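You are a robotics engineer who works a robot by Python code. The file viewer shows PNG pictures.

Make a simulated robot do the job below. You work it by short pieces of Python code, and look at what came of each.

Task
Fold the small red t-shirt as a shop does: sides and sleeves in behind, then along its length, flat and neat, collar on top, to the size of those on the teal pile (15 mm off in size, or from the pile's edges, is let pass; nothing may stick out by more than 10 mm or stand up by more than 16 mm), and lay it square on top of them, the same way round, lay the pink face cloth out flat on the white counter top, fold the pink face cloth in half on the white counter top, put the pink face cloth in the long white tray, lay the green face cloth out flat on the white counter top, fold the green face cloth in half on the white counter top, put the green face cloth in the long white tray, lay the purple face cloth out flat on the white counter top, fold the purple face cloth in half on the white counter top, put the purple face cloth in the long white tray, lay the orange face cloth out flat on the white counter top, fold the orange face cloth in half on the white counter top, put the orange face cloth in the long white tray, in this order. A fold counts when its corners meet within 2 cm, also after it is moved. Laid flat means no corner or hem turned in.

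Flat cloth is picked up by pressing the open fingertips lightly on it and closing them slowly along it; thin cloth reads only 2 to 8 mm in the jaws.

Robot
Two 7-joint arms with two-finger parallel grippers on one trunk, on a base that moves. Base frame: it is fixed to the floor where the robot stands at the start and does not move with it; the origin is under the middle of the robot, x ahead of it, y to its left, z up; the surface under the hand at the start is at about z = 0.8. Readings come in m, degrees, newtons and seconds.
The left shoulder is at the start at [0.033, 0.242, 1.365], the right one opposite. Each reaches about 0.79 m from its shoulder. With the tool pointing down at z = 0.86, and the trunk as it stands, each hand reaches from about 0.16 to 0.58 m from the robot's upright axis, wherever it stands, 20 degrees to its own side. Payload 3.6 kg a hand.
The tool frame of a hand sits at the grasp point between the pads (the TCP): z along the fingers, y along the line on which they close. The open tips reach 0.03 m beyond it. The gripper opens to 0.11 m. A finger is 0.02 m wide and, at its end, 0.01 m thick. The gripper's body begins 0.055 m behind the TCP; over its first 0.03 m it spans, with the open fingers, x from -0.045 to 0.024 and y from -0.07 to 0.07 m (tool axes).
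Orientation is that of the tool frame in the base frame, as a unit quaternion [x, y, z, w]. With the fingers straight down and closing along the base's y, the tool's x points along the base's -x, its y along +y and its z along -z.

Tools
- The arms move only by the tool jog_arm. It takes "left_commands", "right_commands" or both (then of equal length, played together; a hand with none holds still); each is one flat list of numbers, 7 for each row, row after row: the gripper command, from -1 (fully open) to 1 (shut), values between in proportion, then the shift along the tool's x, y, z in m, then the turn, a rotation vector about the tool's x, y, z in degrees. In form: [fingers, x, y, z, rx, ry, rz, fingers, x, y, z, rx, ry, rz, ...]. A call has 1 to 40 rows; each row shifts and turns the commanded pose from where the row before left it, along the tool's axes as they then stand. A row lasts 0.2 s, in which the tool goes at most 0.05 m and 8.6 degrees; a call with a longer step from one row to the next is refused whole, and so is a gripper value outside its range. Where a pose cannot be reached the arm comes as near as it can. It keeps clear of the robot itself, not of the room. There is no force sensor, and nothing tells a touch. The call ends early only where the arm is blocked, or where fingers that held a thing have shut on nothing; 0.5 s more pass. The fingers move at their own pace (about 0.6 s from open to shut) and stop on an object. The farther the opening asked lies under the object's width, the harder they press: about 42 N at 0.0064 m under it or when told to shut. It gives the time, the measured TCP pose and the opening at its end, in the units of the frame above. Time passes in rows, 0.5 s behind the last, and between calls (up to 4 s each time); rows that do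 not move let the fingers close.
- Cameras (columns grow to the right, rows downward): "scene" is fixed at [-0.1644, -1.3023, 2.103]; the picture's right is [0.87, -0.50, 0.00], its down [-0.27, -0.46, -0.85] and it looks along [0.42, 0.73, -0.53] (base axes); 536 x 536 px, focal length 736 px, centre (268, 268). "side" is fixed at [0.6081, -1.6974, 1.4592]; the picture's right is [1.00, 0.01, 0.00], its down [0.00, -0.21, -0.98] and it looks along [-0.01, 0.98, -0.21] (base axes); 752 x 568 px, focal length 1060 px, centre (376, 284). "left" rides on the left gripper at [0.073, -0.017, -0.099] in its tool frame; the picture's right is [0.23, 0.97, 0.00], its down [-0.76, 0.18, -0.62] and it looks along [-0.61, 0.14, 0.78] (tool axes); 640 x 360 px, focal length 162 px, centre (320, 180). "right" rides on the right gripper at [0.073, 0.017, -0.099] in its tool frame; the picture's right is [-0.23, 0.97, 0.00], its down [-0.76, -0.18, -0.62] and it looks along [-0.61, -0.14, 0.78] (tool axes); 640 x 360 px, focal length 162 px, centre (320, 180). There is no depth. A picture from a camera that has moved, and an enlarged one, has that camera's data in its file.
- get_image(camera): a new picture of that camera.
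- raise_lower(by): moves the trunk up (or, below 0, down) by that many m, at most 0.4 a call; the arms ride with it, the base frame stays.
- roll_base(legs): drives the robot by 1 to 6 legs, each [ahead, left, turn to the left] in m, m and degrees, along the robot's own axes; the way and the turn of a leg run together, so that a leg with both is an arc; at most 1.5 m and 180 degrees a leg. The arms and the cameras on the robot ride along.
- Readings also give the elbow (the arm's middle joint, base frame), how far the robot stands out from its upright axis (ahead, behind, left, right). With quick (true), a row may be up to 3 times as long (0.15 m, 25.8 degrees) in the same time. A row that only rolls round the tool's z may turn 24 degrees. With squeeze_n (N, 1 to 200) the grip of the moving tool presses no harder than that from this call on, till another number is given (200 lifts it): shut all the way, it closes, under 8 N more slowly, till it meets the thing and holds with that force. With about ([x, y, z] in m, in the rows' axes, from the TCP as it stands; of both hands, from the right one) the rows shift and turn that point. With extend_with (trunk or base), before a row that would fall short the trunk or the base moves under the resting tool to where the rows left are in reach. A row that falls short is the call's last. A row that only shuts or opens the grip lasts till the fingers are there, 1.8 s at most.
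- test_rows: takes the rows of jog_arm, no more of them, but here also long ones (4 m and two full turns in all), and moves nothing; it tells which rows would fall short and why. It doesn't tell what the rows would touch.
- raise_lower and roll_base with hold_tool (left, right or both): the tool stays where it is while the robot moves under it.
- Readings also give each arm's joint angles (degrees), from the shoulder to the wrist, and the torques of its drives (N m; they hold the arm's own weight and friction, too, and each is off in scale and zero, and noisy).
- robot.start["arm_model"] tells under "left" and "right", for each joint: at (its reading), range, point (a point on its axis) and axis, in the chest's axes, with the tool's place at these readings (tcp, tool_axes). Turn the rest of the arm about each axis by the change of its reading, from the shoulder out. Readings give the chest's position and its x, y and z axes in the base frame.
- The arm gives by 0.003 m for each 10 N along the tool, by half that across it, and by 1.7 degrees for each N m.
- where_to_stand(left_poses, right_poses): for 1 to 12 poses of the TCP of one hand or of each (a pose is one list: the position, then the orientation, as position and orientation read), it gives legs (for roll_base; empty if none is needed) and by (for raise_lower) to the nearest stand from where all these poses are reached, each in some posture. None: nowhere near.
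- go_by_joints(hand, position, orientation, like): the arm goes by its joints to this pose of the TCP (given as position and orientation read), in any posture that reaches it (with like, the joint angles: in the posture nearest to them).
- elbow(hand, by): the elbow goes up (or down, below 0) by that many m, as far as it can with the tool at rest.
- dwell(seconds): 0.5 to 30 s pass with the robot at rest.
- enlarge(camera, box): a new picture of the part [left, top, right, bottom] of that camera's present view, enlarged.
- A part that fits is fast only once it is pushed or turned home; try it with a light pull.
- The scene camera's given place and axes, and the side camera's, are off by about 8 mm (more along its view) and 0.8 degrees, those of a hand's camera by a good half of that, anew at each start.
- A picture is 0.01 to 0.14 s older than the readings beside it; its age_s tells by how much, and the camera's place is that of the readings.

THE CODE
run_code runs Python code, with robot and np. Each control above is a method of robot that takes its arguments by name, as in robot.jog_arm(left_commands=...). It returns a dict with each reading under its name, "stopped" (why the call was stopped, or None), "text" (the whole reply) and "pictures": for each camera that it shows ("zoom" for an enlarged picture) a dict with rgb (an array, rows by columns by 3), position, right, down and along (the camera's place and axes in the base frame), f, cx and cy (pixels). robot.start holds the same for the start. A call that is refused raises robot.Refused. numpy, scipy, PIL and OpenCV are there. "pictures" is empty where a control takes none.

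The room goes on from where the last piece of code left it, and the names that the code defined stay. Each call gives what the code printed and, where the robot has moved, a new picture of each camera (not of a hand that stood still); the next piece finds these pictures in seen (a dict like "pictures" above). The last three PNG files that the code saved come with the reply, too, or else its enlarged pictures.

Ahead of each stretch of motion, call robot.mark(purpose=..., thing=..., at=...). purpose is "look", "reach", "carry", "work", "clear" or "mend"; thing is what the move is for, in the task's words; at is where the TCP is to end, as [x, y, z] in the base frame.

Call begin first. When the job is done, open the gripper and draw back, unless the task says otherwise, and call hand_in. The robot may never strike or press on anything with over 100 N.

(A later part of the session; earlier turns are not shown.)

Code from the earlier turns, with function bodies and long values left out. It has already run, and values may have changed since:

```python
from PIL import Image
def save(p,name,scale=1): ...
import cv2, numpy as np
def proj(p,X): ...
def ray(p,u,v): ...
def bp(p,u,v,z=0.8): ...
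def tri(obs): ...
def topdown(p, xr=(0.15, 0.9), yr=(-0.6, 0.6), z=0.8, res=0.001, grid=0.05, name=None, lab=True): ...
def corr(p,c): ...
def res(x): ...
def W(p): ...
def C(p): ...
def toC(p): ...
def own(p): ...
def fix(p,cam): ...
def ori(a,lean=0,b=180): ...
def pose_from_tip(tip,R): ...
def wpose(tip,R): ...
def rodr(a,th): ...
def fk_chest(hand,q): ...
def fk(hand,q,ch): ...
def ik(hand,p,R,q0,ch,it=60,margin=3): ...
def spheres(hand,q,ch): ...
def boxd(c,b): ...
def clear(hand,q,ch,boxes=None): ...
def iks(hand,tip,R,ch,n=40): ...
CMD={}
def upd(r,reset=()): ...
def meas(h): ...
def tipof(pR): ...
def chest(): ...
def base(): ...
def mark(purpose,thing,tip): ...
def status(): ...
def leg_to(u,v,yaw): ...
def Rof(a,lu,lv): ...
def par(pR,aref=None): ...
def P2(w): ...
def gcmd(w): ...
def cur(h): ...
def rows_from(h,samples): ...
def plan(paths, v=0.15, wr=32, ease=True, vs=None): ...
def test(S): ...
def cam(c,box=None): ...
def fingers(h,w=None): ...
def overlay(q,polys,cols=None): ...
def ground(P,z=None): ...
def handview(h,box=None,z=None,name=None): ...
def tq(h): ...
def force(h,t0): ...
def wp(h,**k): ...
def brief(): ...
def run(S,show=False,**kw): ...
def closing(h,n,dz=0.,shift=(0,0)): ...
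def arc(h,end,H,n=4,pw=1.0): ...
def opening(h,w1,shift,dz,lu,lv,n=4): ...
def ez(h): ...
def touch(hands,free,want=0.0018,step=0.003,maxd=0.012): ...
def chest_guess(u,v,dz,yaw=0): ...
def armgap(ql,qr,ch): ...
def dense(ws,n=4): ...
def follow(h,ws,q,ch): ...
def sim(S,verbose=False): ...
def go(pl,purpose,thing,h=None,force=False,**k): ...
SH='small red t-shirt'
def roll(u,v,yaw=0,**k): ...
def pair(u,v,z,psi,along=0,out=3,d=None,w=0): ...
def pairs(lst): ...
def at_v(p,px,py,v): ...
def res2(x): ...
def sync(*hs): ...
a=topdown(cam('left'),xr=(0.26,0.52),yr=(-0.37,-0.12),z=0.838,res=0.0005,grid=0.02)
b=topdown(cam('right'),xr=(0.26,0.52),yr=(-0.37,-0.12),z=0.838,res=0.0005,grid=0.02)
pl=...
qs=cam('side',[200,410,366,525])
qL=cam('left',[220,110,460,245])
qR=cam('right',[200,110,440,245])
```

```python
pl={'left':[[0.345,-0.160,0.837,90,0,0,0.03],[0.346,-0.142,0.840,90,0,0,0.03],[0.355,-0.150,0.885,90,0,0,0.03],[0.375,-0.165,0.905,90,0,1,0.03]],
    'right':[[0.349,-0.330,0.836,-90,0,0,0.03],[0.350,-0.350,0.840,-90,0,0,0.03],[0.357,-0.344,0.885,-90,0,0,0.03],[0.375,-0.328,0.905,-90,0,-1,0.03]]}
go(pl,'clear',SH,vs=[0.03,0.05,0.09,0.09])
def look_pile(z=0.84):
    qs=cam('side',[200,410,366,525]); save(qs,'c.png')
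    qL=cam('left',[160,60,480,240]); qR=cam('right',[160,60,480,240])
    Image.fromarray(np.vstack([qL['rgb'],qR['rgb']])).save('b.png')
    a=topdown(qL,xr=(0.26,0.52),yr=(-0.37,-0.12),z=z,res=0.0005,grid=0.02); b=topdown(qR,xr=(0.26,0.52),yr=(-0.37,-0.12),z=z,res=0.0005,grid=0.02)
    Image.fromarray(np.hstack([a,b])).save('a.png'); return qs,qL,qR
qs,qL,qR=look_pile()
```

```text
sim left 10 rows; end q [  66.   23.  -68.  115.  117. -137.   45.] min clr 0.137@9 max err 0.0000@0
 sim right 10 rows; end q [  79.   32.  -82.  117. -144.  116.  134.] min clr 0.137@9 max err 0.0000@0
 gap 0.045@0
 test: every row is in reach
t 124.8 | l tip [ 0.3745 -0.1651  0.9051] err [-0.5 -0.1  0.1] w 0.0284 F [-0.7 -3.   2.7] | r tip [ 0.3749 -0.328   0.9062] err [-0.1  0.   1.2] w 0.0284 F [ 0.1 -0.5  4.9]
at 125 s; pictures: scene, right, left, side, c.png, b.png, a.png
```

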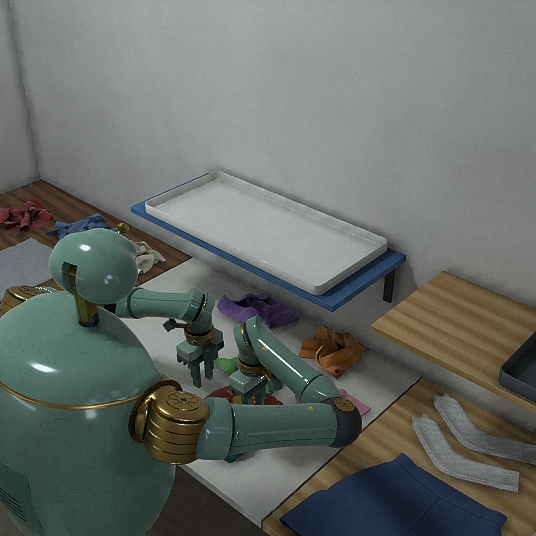

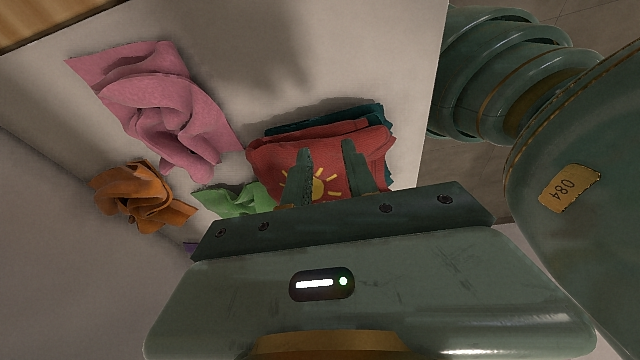

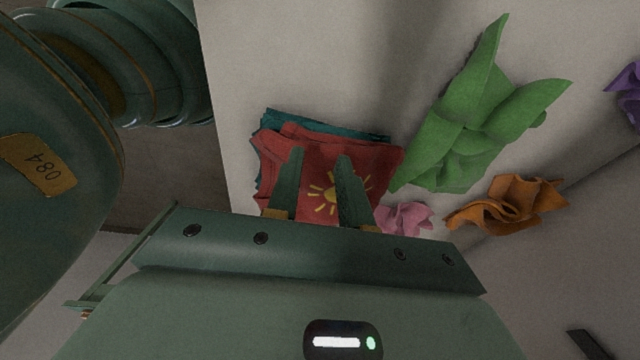

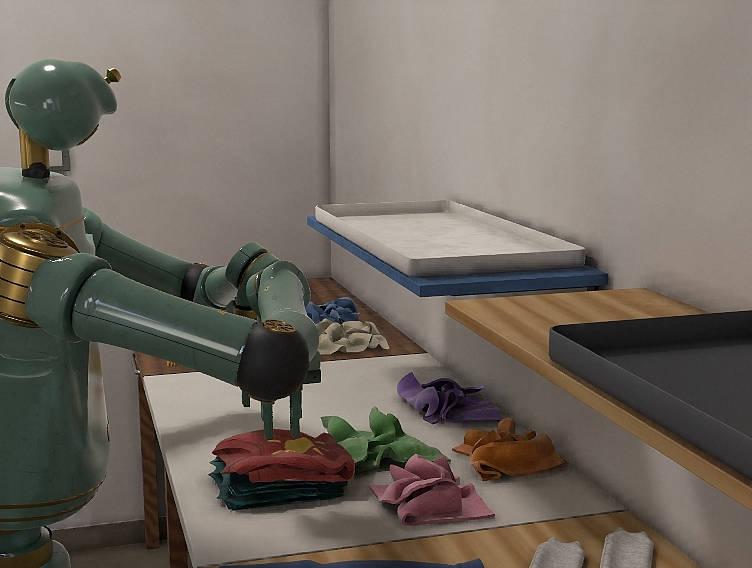

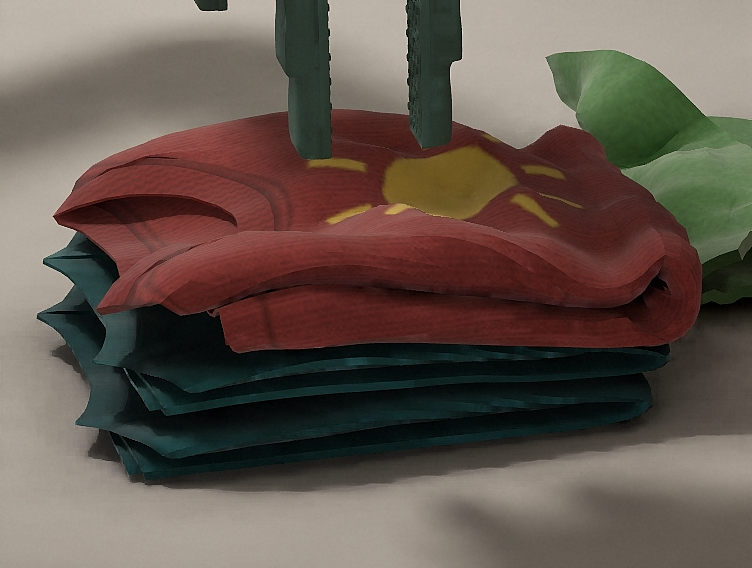

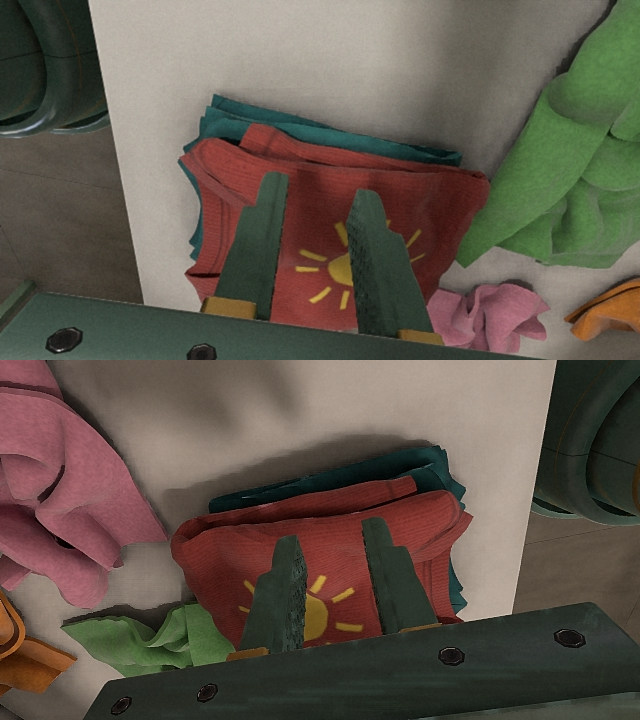

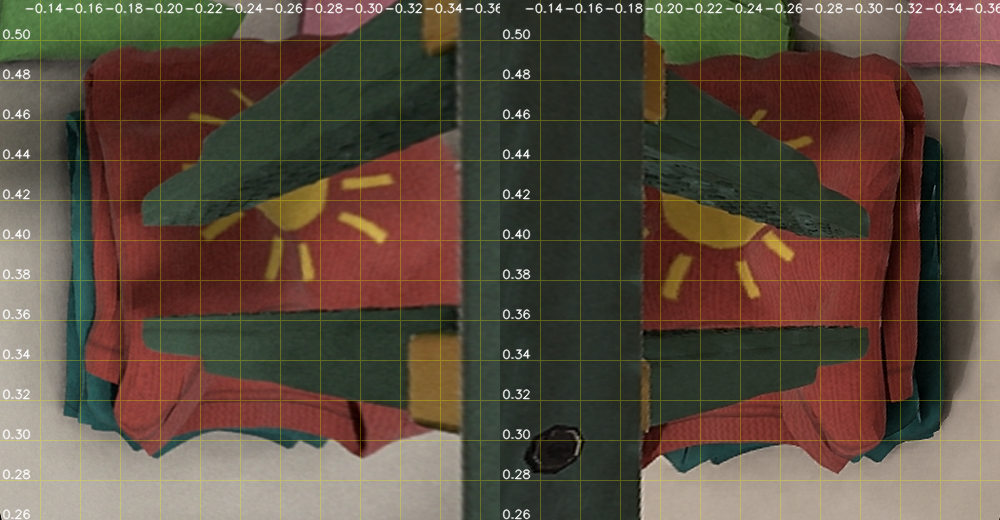

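```python
pl={'left':[[0.378,-0.186,0.878,90,0,2,0.036],[0.378,-0.187,0.828,90,0,2,0.036]],
    'right':[[0.378,-0.308,0.882,-90,0,-2,0.036],[0.378,-0.306,0.828,-90,0,-2,0.036]]}
go(pl,'work',SH,vs=[0.07,0.045])
T0={h:tq(h) for h in ('left','right')}
run(plan({'left':[wp('left',z=0.821)],'right':[wp('right',z=0.821)]},v=0.03))
save(cam('side',[200,410,366,525]),'c.png')
```

```text
sim left 10 rows; end q [  52.   17.  -64.  106.   98. -133.   33.] min clr 0.135@2 max err 0.0000@0
 sim right 10 rows; end q [  70.   28.  -85.  110. -150.  107.  135.] min clr 0.134@2 max err 0.0000@0
 gap 0.018@6
 test: every row is in reach
t 127.0 | l tip [ 0.3784 -0.1877  0.8296] err [ 0.4 -0.7  1.6] w 0.0346 F [ 2.  -0.4  7.4] | r tip [ 0.3776 -0.3057  0.8308] err [-0.4  0.3  2.8] w 0.0342 F [1.7 1.6 6.8]
t 128.1 | l tip [ 0.3783 -0.1879  0.8244] err [ 0.3 -0.9  3.4] w 0.0342 F [ 2.2 -2.8  2.1] | r tip [ 0.3773 -0.3056  0.8251] err [-0.7  0.4  4.1] w 0.0342 F [0.4 0.7 1.9]
at 128 s; pictures: scene, right, left, side, c.png
```

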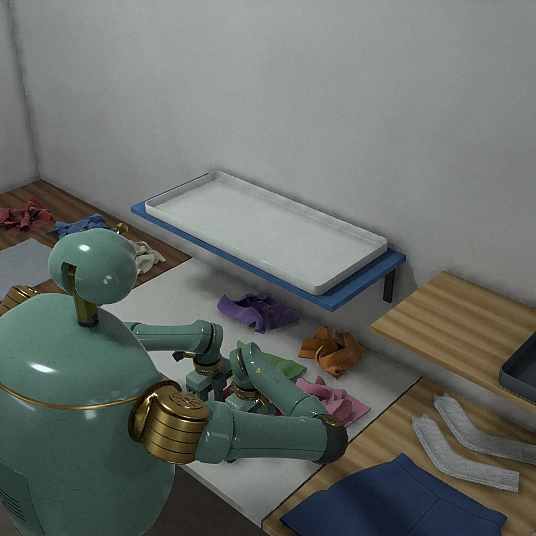

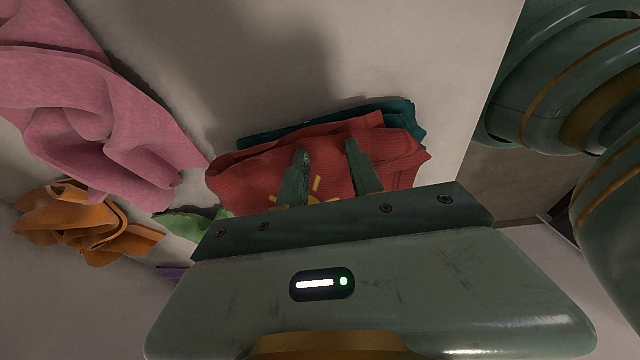

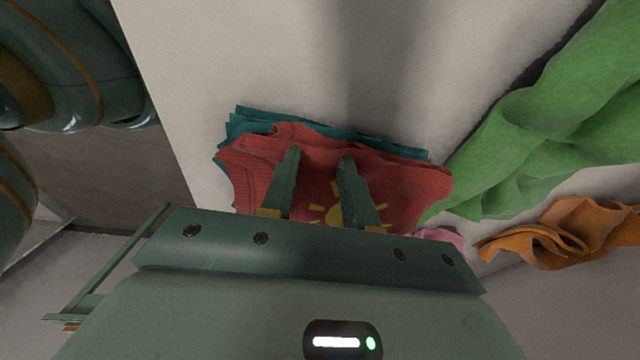

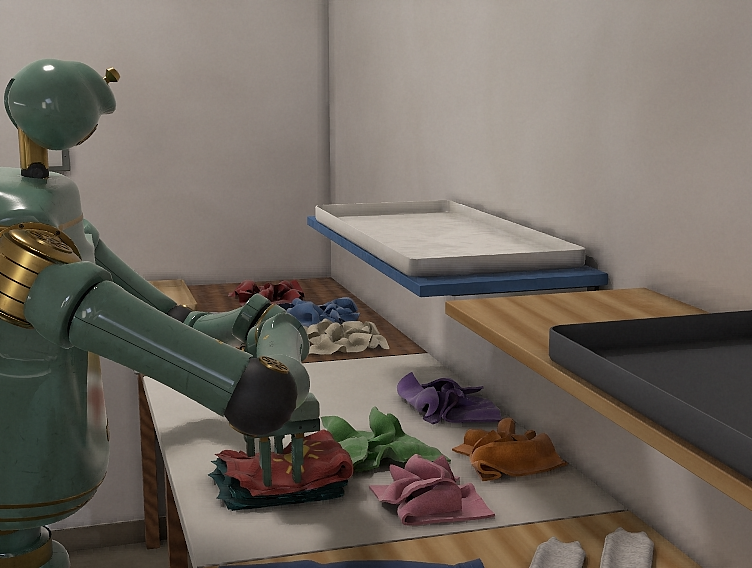

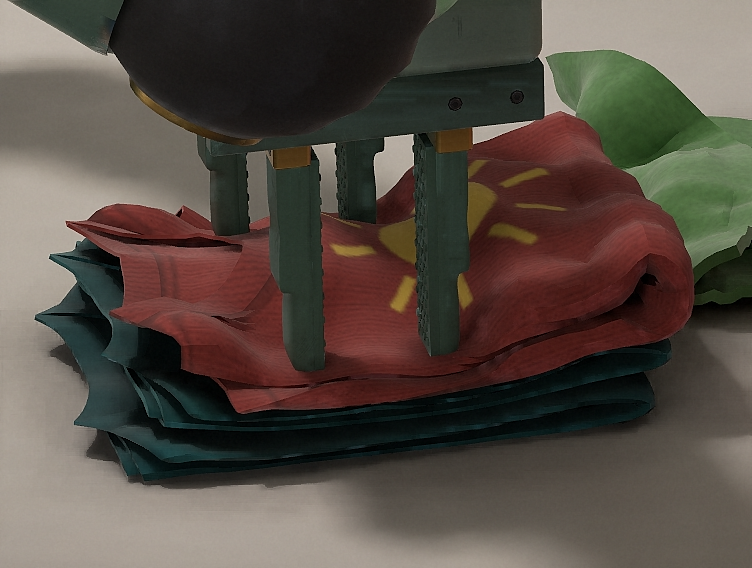

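```python
pl={'left':[[0.378,-0.186,0.87,90,0,2,0.036],[0.41,-0.170,0.905,90,0,2,0.036]],
    'right':[[0.378,-0.307,0.87,-90,0,-2,0.036],[0.41,-0.324,0.905,-90,0,-2,0.036]]}
go(pl,'clear',SH,vs=[0.05,0.09])
qs,qL,qR=look_pile()
```

```text
sim left 10 rows; end q [  65.   20.  -63.  107.  116. -138.   38.] min clr 0.102@9 max err 0.0000@0
 sim right 10 rows; end q [  79.   31.  -81.  109. -142.  114.  128.] min clr 0.102@9 max err 0.0000@0
 gap 0.018@2
 test: every row is in reach
t 130.6 | l tip [ 0.4099 -0.1693  0.9043] err [-0.1  0.7 -0.7] w 0.0346 F [-1.3 -1.4 -6.1] | r tip [ 0.4093 -0.324   0.9058] err [-0.7  0.   0.8] w 0.0342 F [-2.5 -2.  -4.9]
at 131 s; pictures: scene, right, left, side, c.png, b.png, a.png
```

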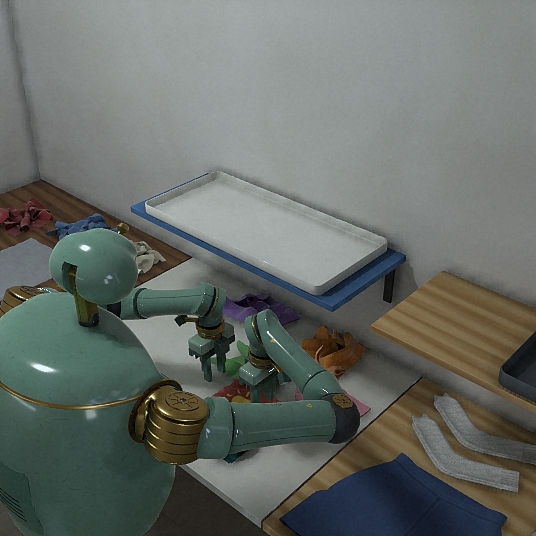

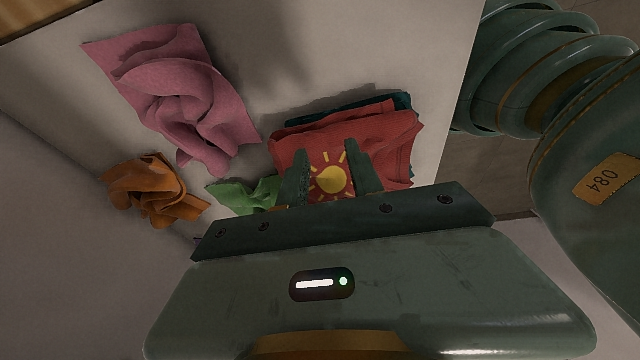

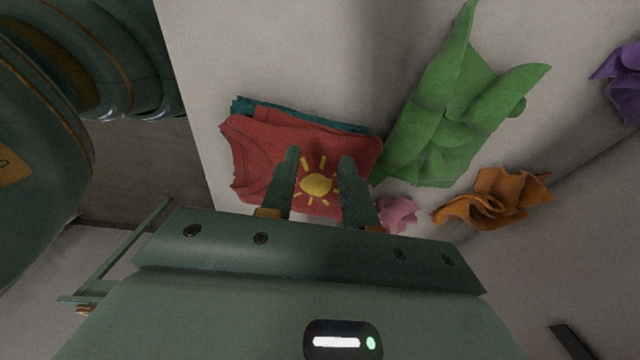

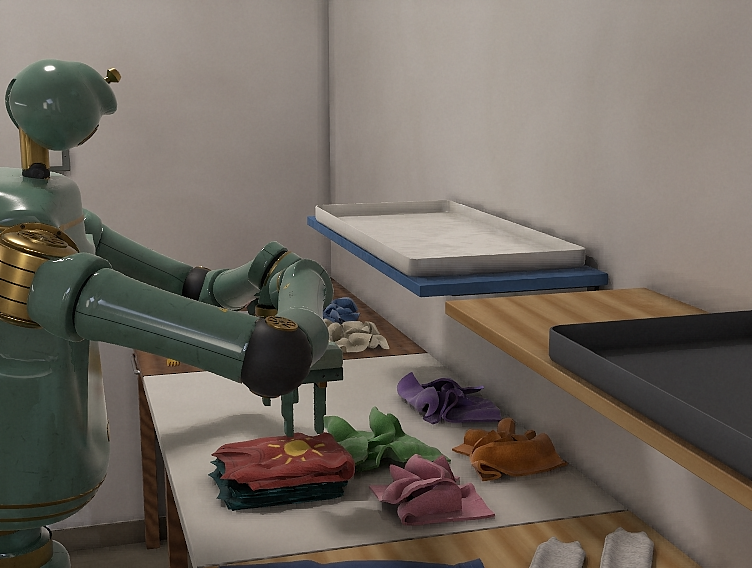

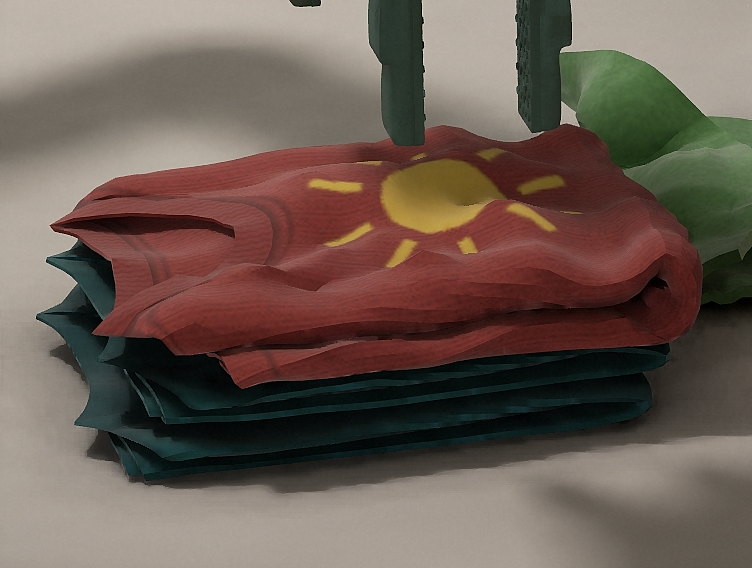

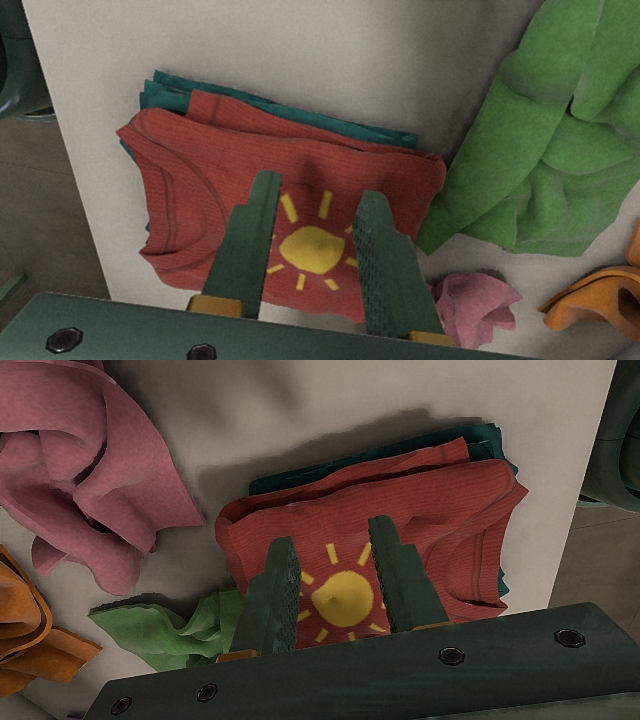

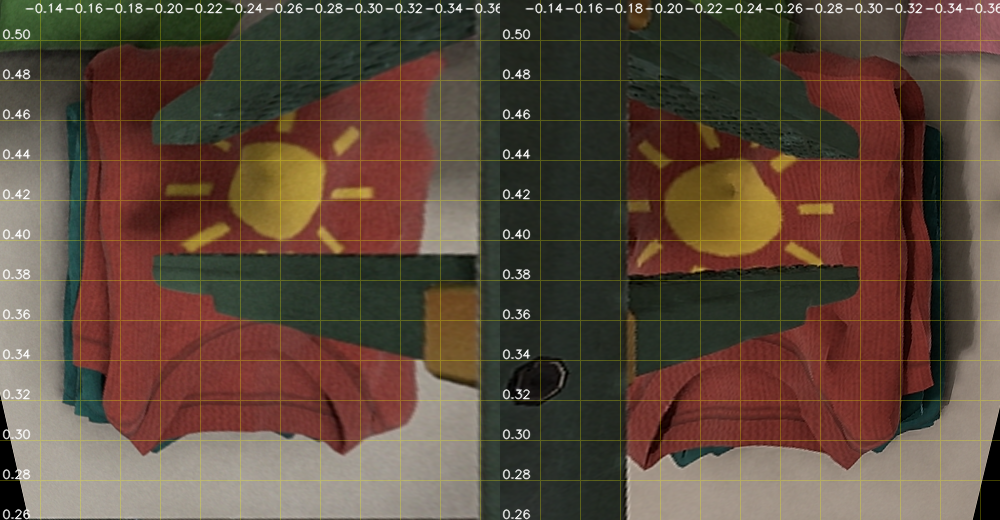

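```python
pl={'left':[[0.458,-0.188,0.882,90,0,3,0.026],[0.460,-0.192,0.862,90,0,3,0.026],[0.453,-0.192,0.8215,90,0,3,0.026]],
    'right':[[0.460,-0.308,0.886,-90,0,-3,0.026],[0.463,-0.306,0.866,-90,0,-3,0.026],[0.455,-0.306,0.8215,-90,0,-3,0.026]]}
go(pl,'work',SH,vs=[0.09,0.06,0.04])
save(cam('side',[200,410,366,525]),'a.png')
pl={'left':[[0.451,-0.190,0.865,90,0,3,0.026],[0.44,-0.150,0.915,90,0,3,0.026]],
    'right':[[0.453,-0.305,0.865,-90,0,-3,0.026],[0.456,-0.285,0.895,-90,0,-2,0.026]]}
go(pl,'clear',SH,vs=[0.05,0.1])
save(cam('side',[200,410,366,525]),'c.png'); save(cam('right',[160,60,480,240]),'b.png')
```

```text
sim left 12 rows; end q [  53.   11.  -56.   89.   91. -129.   15.] min clr 0.054@3 max err 0.0000@0
 sim right 12 rows; end q [  72.   24.  -82.   91. -145.  102.  124.] min clr 0.051@4 max err 0.0000@0
 gap 0.021@9
 test: every row is in reach
t 133.6 | l tip [ 0.4535 -0.1921  0.8232] err [ 0.5 -0.1  1.7] w 0.0263 F [ 1.6 -1.  -1.7] | r tip [ 0.4554 -0.3056  0.8237] err [0.4 0.4 2.2] w 0.0259 F [-0.2 -1.5 -0.9]
 sim left 10 rows; end q [  65.   22.  -59.  103.  116. -140.   32.] min clr 0.064@5 max err 0.0000@0
 sim right 10 rows; end q [  80.   21.  -81.   94. -142.  111.  124.] min clr 0.056@9 max err 0.0000@0
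 gap 0.021@2
 test: every row is in reach
t 136.4 | l tip [ 0.4398 -0.1496  0.9152] err [-0.2  0.4  0.2] w 0.0266 F [-3.  -0.9 -6.7] | r tip [ 0.4554 -0.2848  0.896 ] err [-0.6  0.2  1. ] w 0.0259 F [-1.3 -1.5 -6.8]
at 136 s; pictures: scene, right, left, side, a.png, c.png, b.png
```

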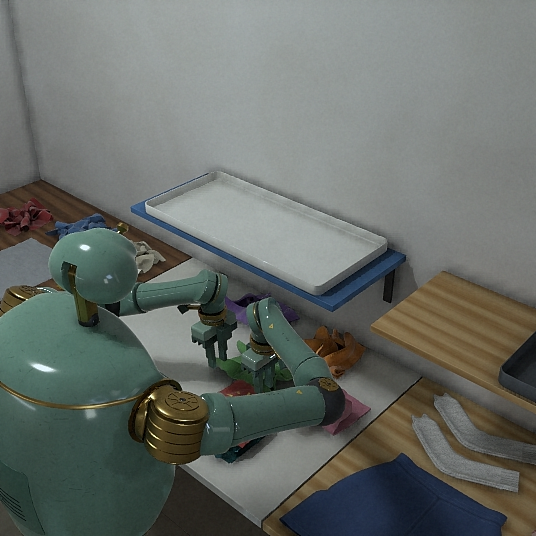

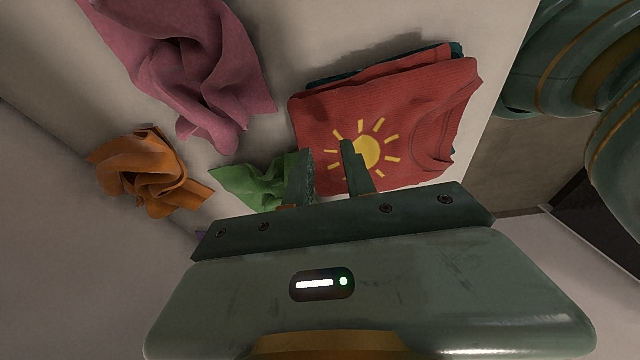

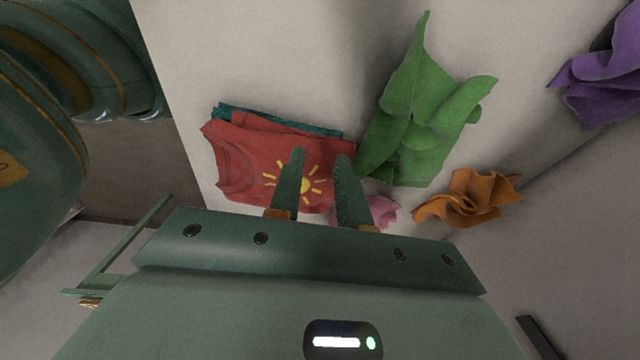

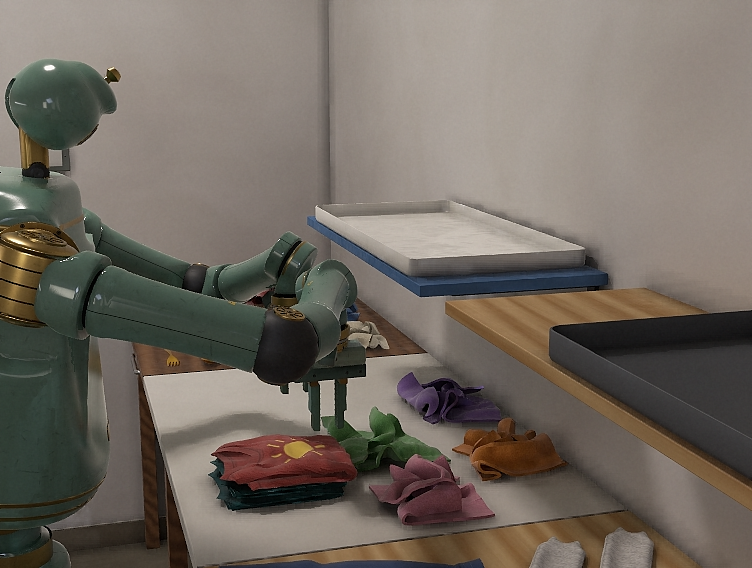

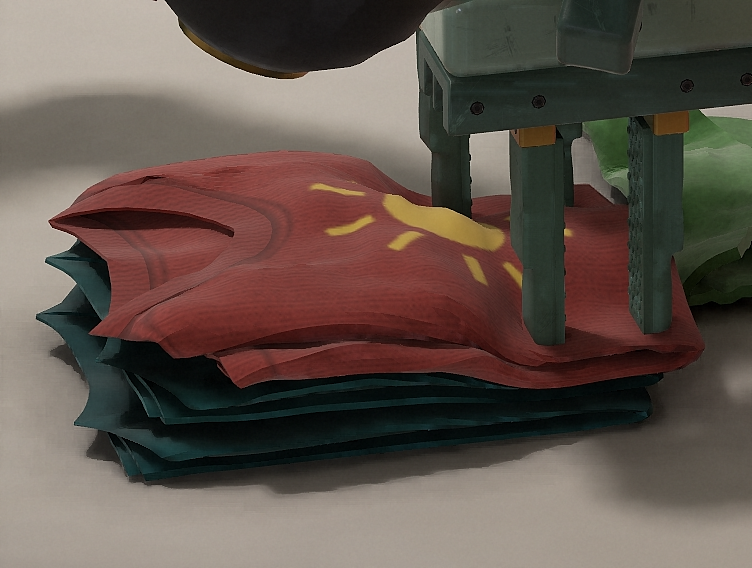

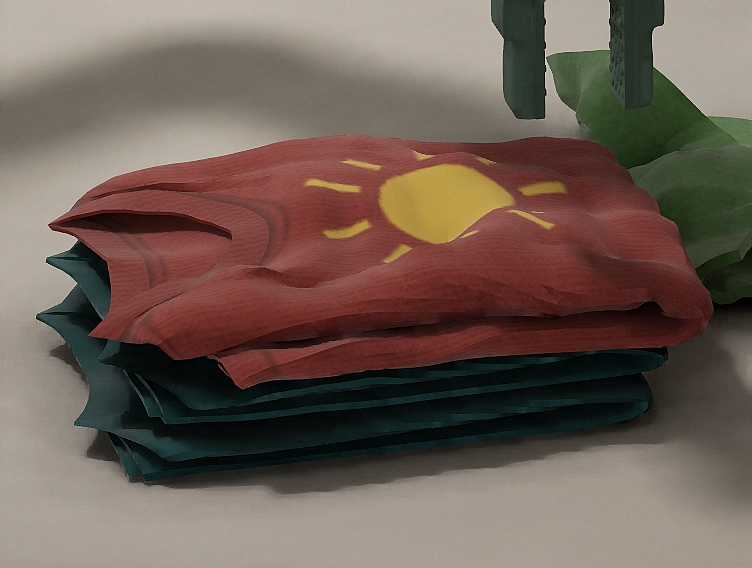

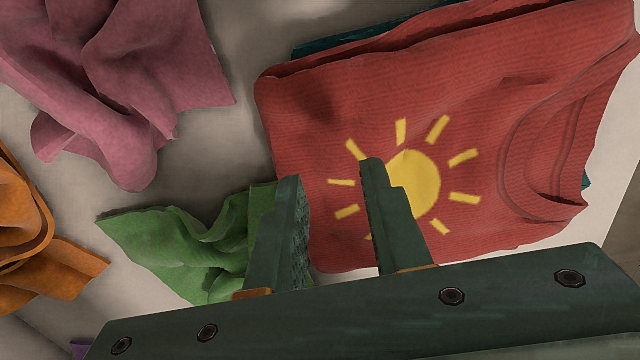

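```python
sync()
pl={'left':[[0.474,-0.183,0.885,90,0,3,0.042],[0.478,-0.186,0.862,90,0,3,0.042],[0.478,-0.186,0.833,90,0,3,0.042]],
    'right':[[0.475,-0.304,0.883,-90,0,-3,0.042],[0.479,-0.307,0.862,-90,0,-3,0.042],[0.479,-0.307,0.832,-90,0,-3,0.042]]}
go(pl,'mend',SH,vs=[0.09,0.06,0.04])
save(cam('side',[200,410,366,525]),'c.png'); qL=cam('left',[220,90,420,200]); qR=cam('right',[220,90,420,200])
Image.fromarray(np.vstack([qL['rgb'],qR['rgb']])).save('b.png')
```

```text
sim left 11 rows; end q [  55.   10.  -54.   84.   92. -130.   11.] min clr 0.037@4 max err 0.0000@0
 sim right 11 rows; end q [  74.   22.  -82.   86. -143.  102.  120.] min clr 0.037@4 max err 0.0000@0
 gap 0.028@4
 test: every row is in reach
t 139.1 | l tip [ 0.4778 -0.1856  0.8324] err [-0.2  0.4 -0.6] w 0.0425 F [-0.7  0.6 -6.7] | r tip [ 0.4789 -0.3072  0.8318] err [-0.1 -0.2 -0.2] w 0.0421 F [-2.7 -2.3 -5.3]
at 139 s; pictures: scene, right, left, side, c.png, b.png
```

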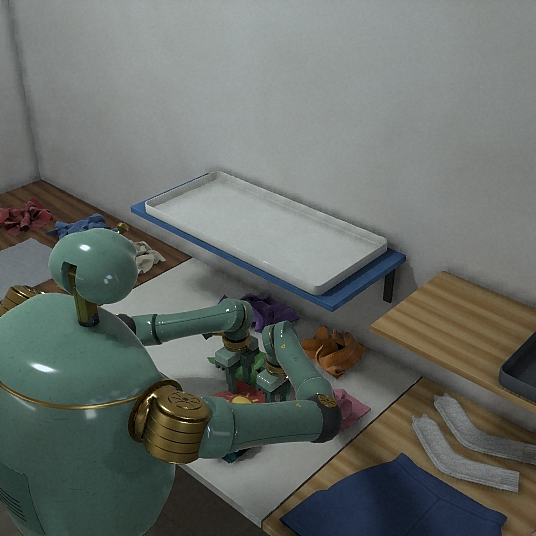

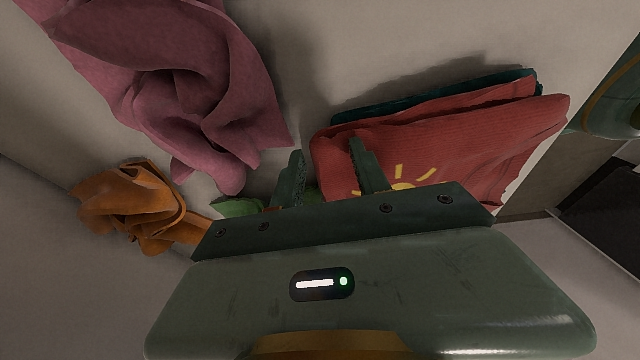

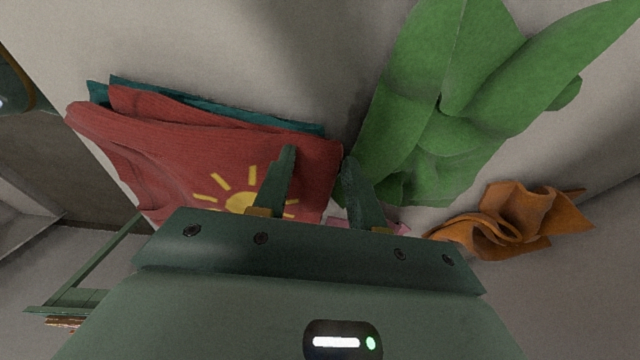

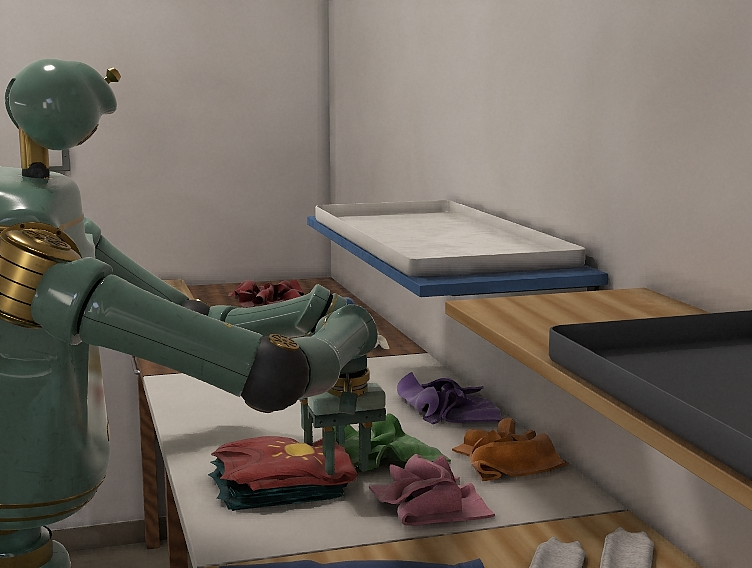

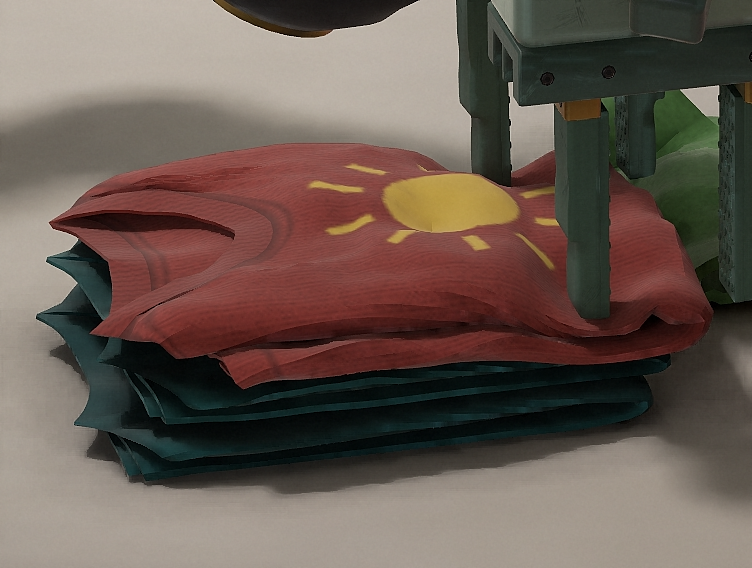

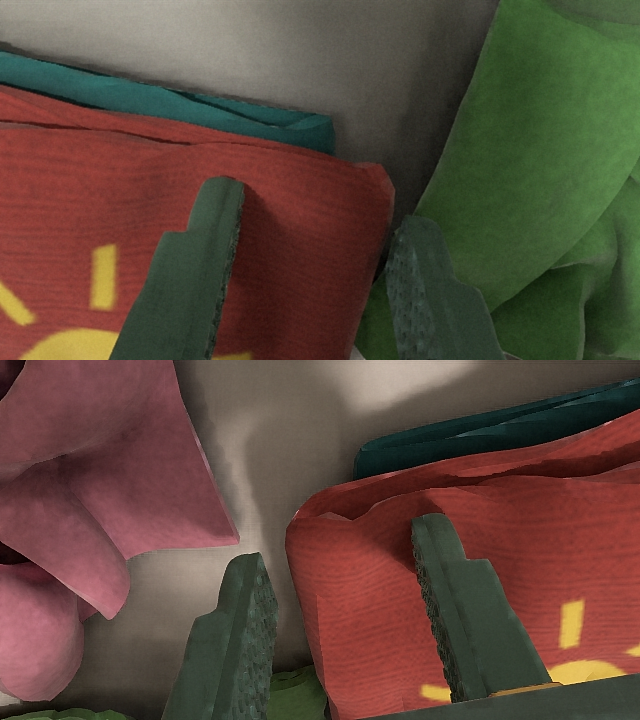

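```python
S={}
for h in ('left','right'):
    w0=cur(h); out=[]
    ws=[0.042,0.038,0.034,0.030,0.026,0.022,0.018,0.014,0,0,0]
    for i,w in enumerate(ws):
        f=min(1,(i+1)/8); s=w0.copy(); s[6]=w; s[0]+=0.007*f; s[4]=5*min(1,(i+1)/2); s[2]+=-0.001+0.001*f; out.append(s)
    S[h]=np.array(out)
sim(S); mark('mend',SH,S['left'][-1][:3]); run(S,squeeze_n=14)
save(cam('side',[200,410,366,525]),'c.png'); qL=cam('left',[220,90,420,200]); qR=cam('right',[220,90,420,200])
Image.fromarray(np.vstack([qL['rgb'],qR['rgb']])).save('b.png')
```

```text
sim left 11 rows; end q [  58.    7.  -52.   76.   96. -132.    9.] min clr 0.033@7 max err 0.0000@0
 sim right 11 rows; end q [  75.   19.  -82.   78. -138.  104.  114.] min clr 0.033@7 max err 0.0000@0
 gap 0.028@2
t 144.2 | l tip [ 0.4857 -0.1857  0.8326] err [ 0.7  0.3 -0.4] w 0.0058 F [-1.6  0.6 -8.4] | r tip [ 0.4865 -0.3069  0.8319] err [ 0.5  0.1 -0.1] w 0.0043 F [-2.6 -1.2 -7. ]
at 145 s; pictures: scene, right, left, side, c.png, b.png
```

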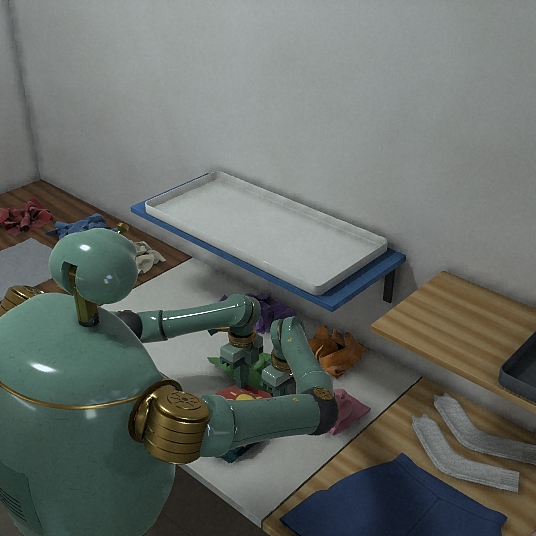

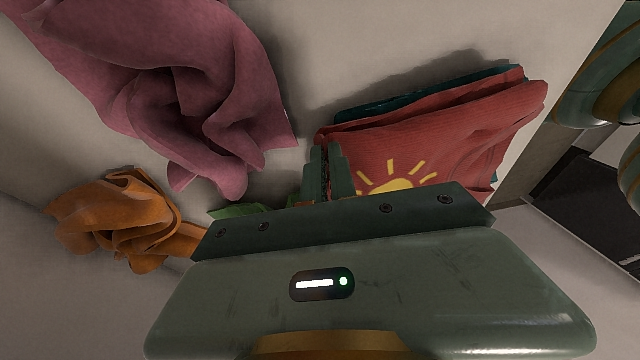

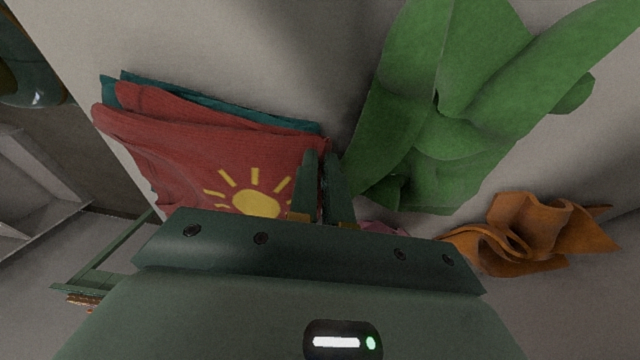

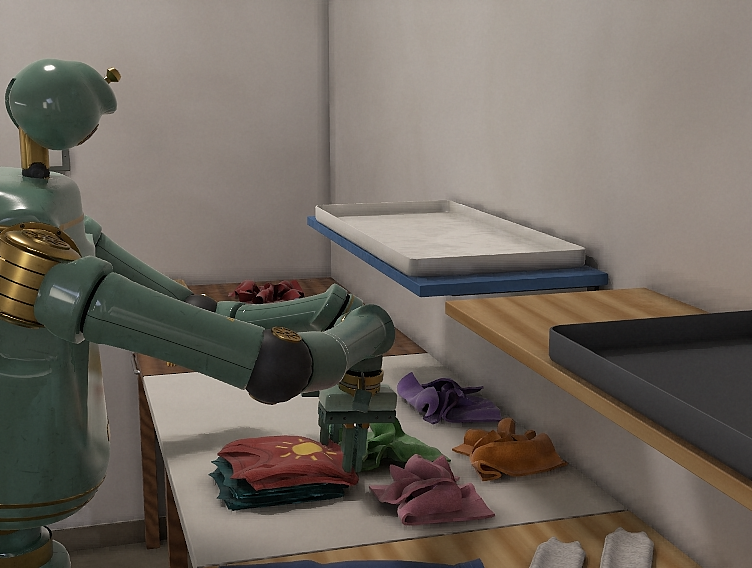

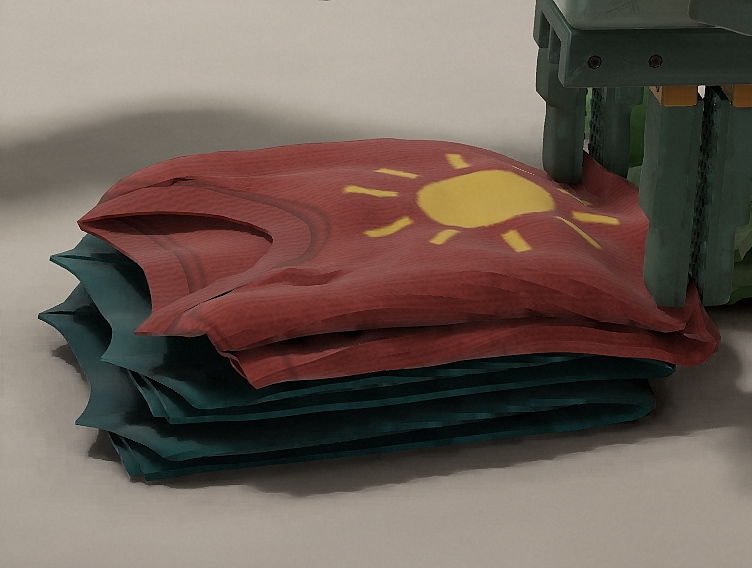

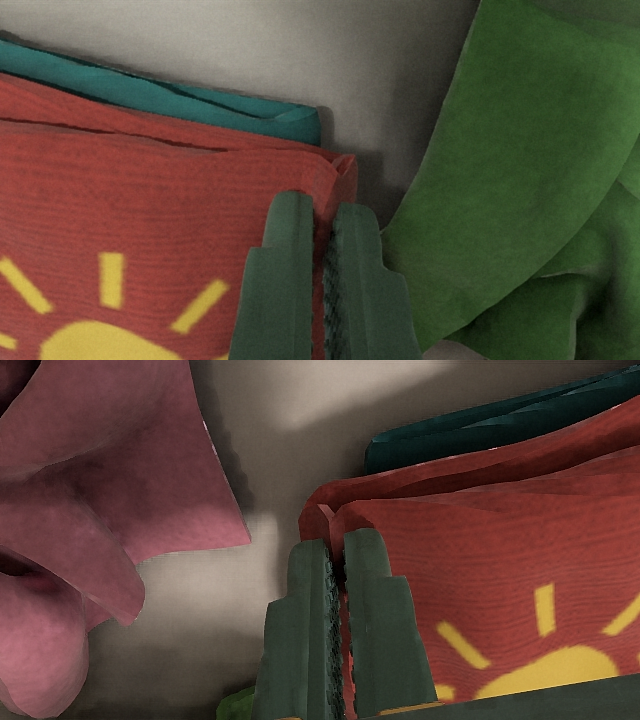

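```python
pl={'left':[wp('left',d=[-0.003,0.001,0.016]),wp('left',d=[-0.02,0.002,0.022],lu=8)],'right':[wp('right',d=[-0.003,0.001,0.016]),wp('right',d=[-0.02,0.002,0.022],lu=8)]}
go(pl,'mend',SH,v=0.04)
save(cam('side',[200,410,366,525]),'c.png'); qL=cam('left',[120,20,440,200]); qR=cam('right',[200,20,520,200])
Image.fromarray(np.vstack([qL['rgb'],qR['rgb']])).save('b.png')
```

```text
sim left 6 rows; end q [  60.   10.  -55.   81.  107. -137.   18.] min clr 0.026@2 max err 0.0000@0
 sim right 6 rows; end q [  77.   20.  -82.   82. -136.  109.  115.] min clr 0.025@2 max err 0.0000@0
 gap 0.028@4
 test: every row is in reach
t 150.6 | l tip [ 0.465  -0.1842  0.8542] err [-0.  -0.2 -0.8] w 0.0058 F [-4.1  1.7 -7.5] | r tip [ 0.4663 -0.3053  0.8537] err [ 0.3 -0.3 -0.3] w 0.0043 F [-1.8 -2.1 -7.4]
at 151 s; pictures: scene, right, left, side, c.png, b.png
```

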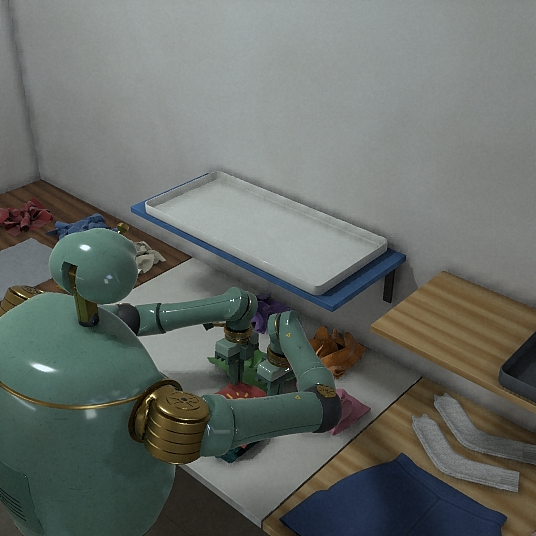

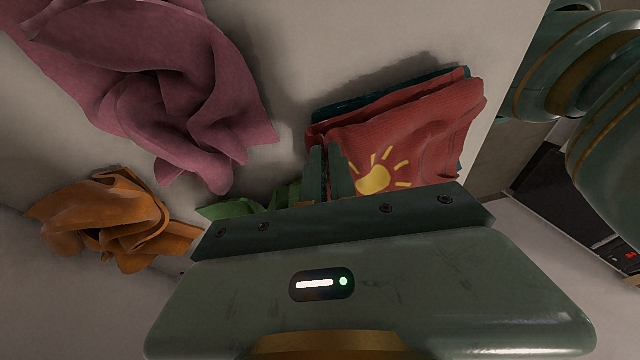

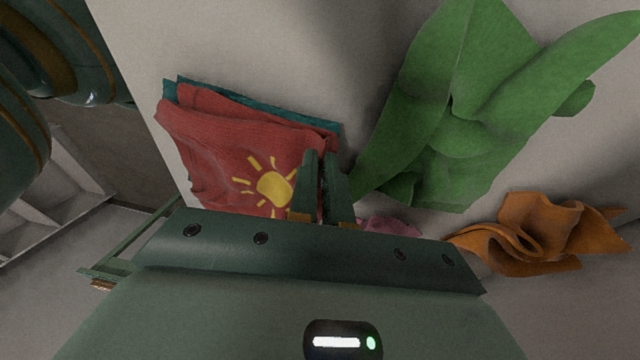

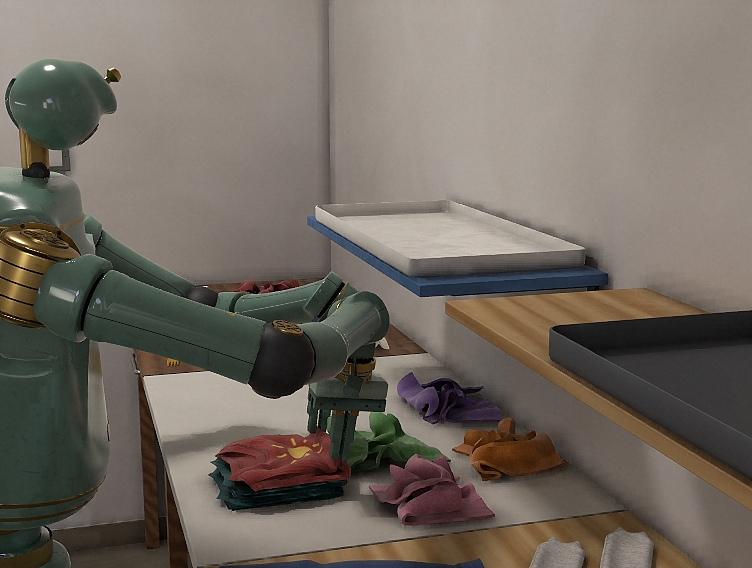

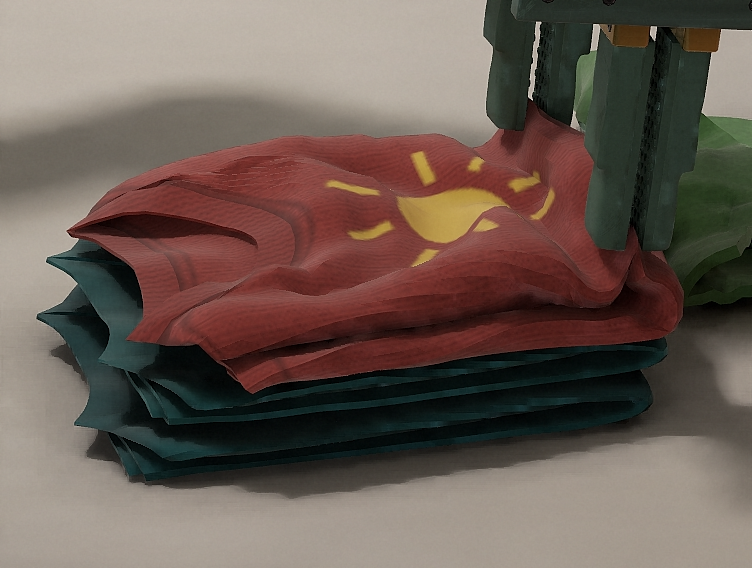

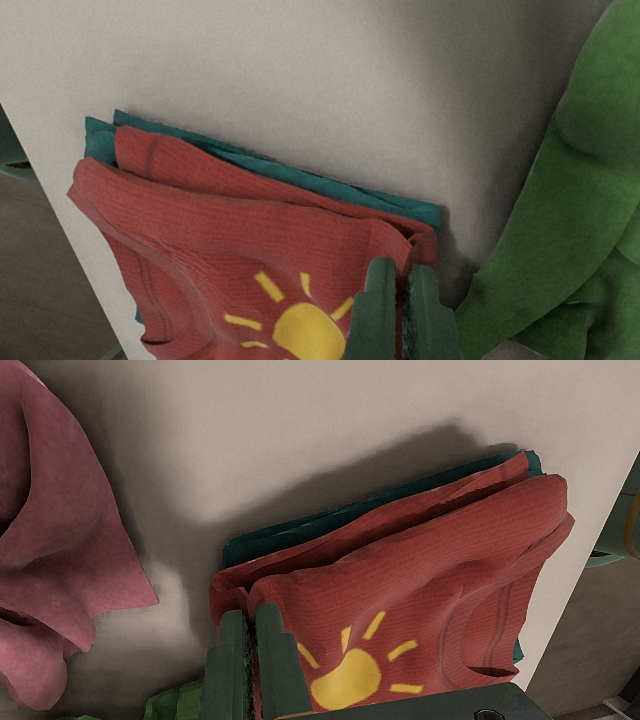

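```python
print(cur('left'),cur('right'))
VC=-0.2435; D=0.062
p1=[(0.445,VC,0.882,-90,10,3,0.0612),(0.405,VC,0.928,-90,14,3,0.062),(0.355,VC,0.978,-90,15,3,0.062),(0.312,VC,1.015,-90,14,3,0.062),(0.285,VC,1.028,-90,14,3,0.062)]
go(pairs(p1),'mend',SH,v=0.08)
save(cam('side',[160,320,400,520]),'c.png'); qL=cam('left',[220,60,460,195]); qR=cam('right',[200,60,440,195])
Image.fromarray(np.vstack([qL['rgb'],qR['rgb']])).save('b.png')
```

```text
[ 0.465 -0.184  0.855 90.     8.     3.     0.   ] [  0.466  -0.305   0.854 -90.      8.     -3.      0.   ]
 sim left 18 rows; end q [  87.   22.  -70.  122.  150. -130.   60.] min clr 0.027@0 max err 0.0000@0
 sim right 18 rows; end q [  86.   27.  -68.  125. -124.  132.  140.] min clr 0.027@0 max err 0.0000@0
 gap 0.029@0
 test: every row is in reach
t 158.3 | l tip [ 0.2851 -0.1816  1.0269] err [ 0.1 -0.1 -1.1] w 0.0058 F [-6.7  1.9 -5.3] | r tip [ 0.2858 -0.3052  1.0282] err [0.8 0.3 0.2] w 0.0040 F [-2.1 -4.2 -4. ]
at 159 s; pictures: scene, right, left, side, c.png, b.png
```

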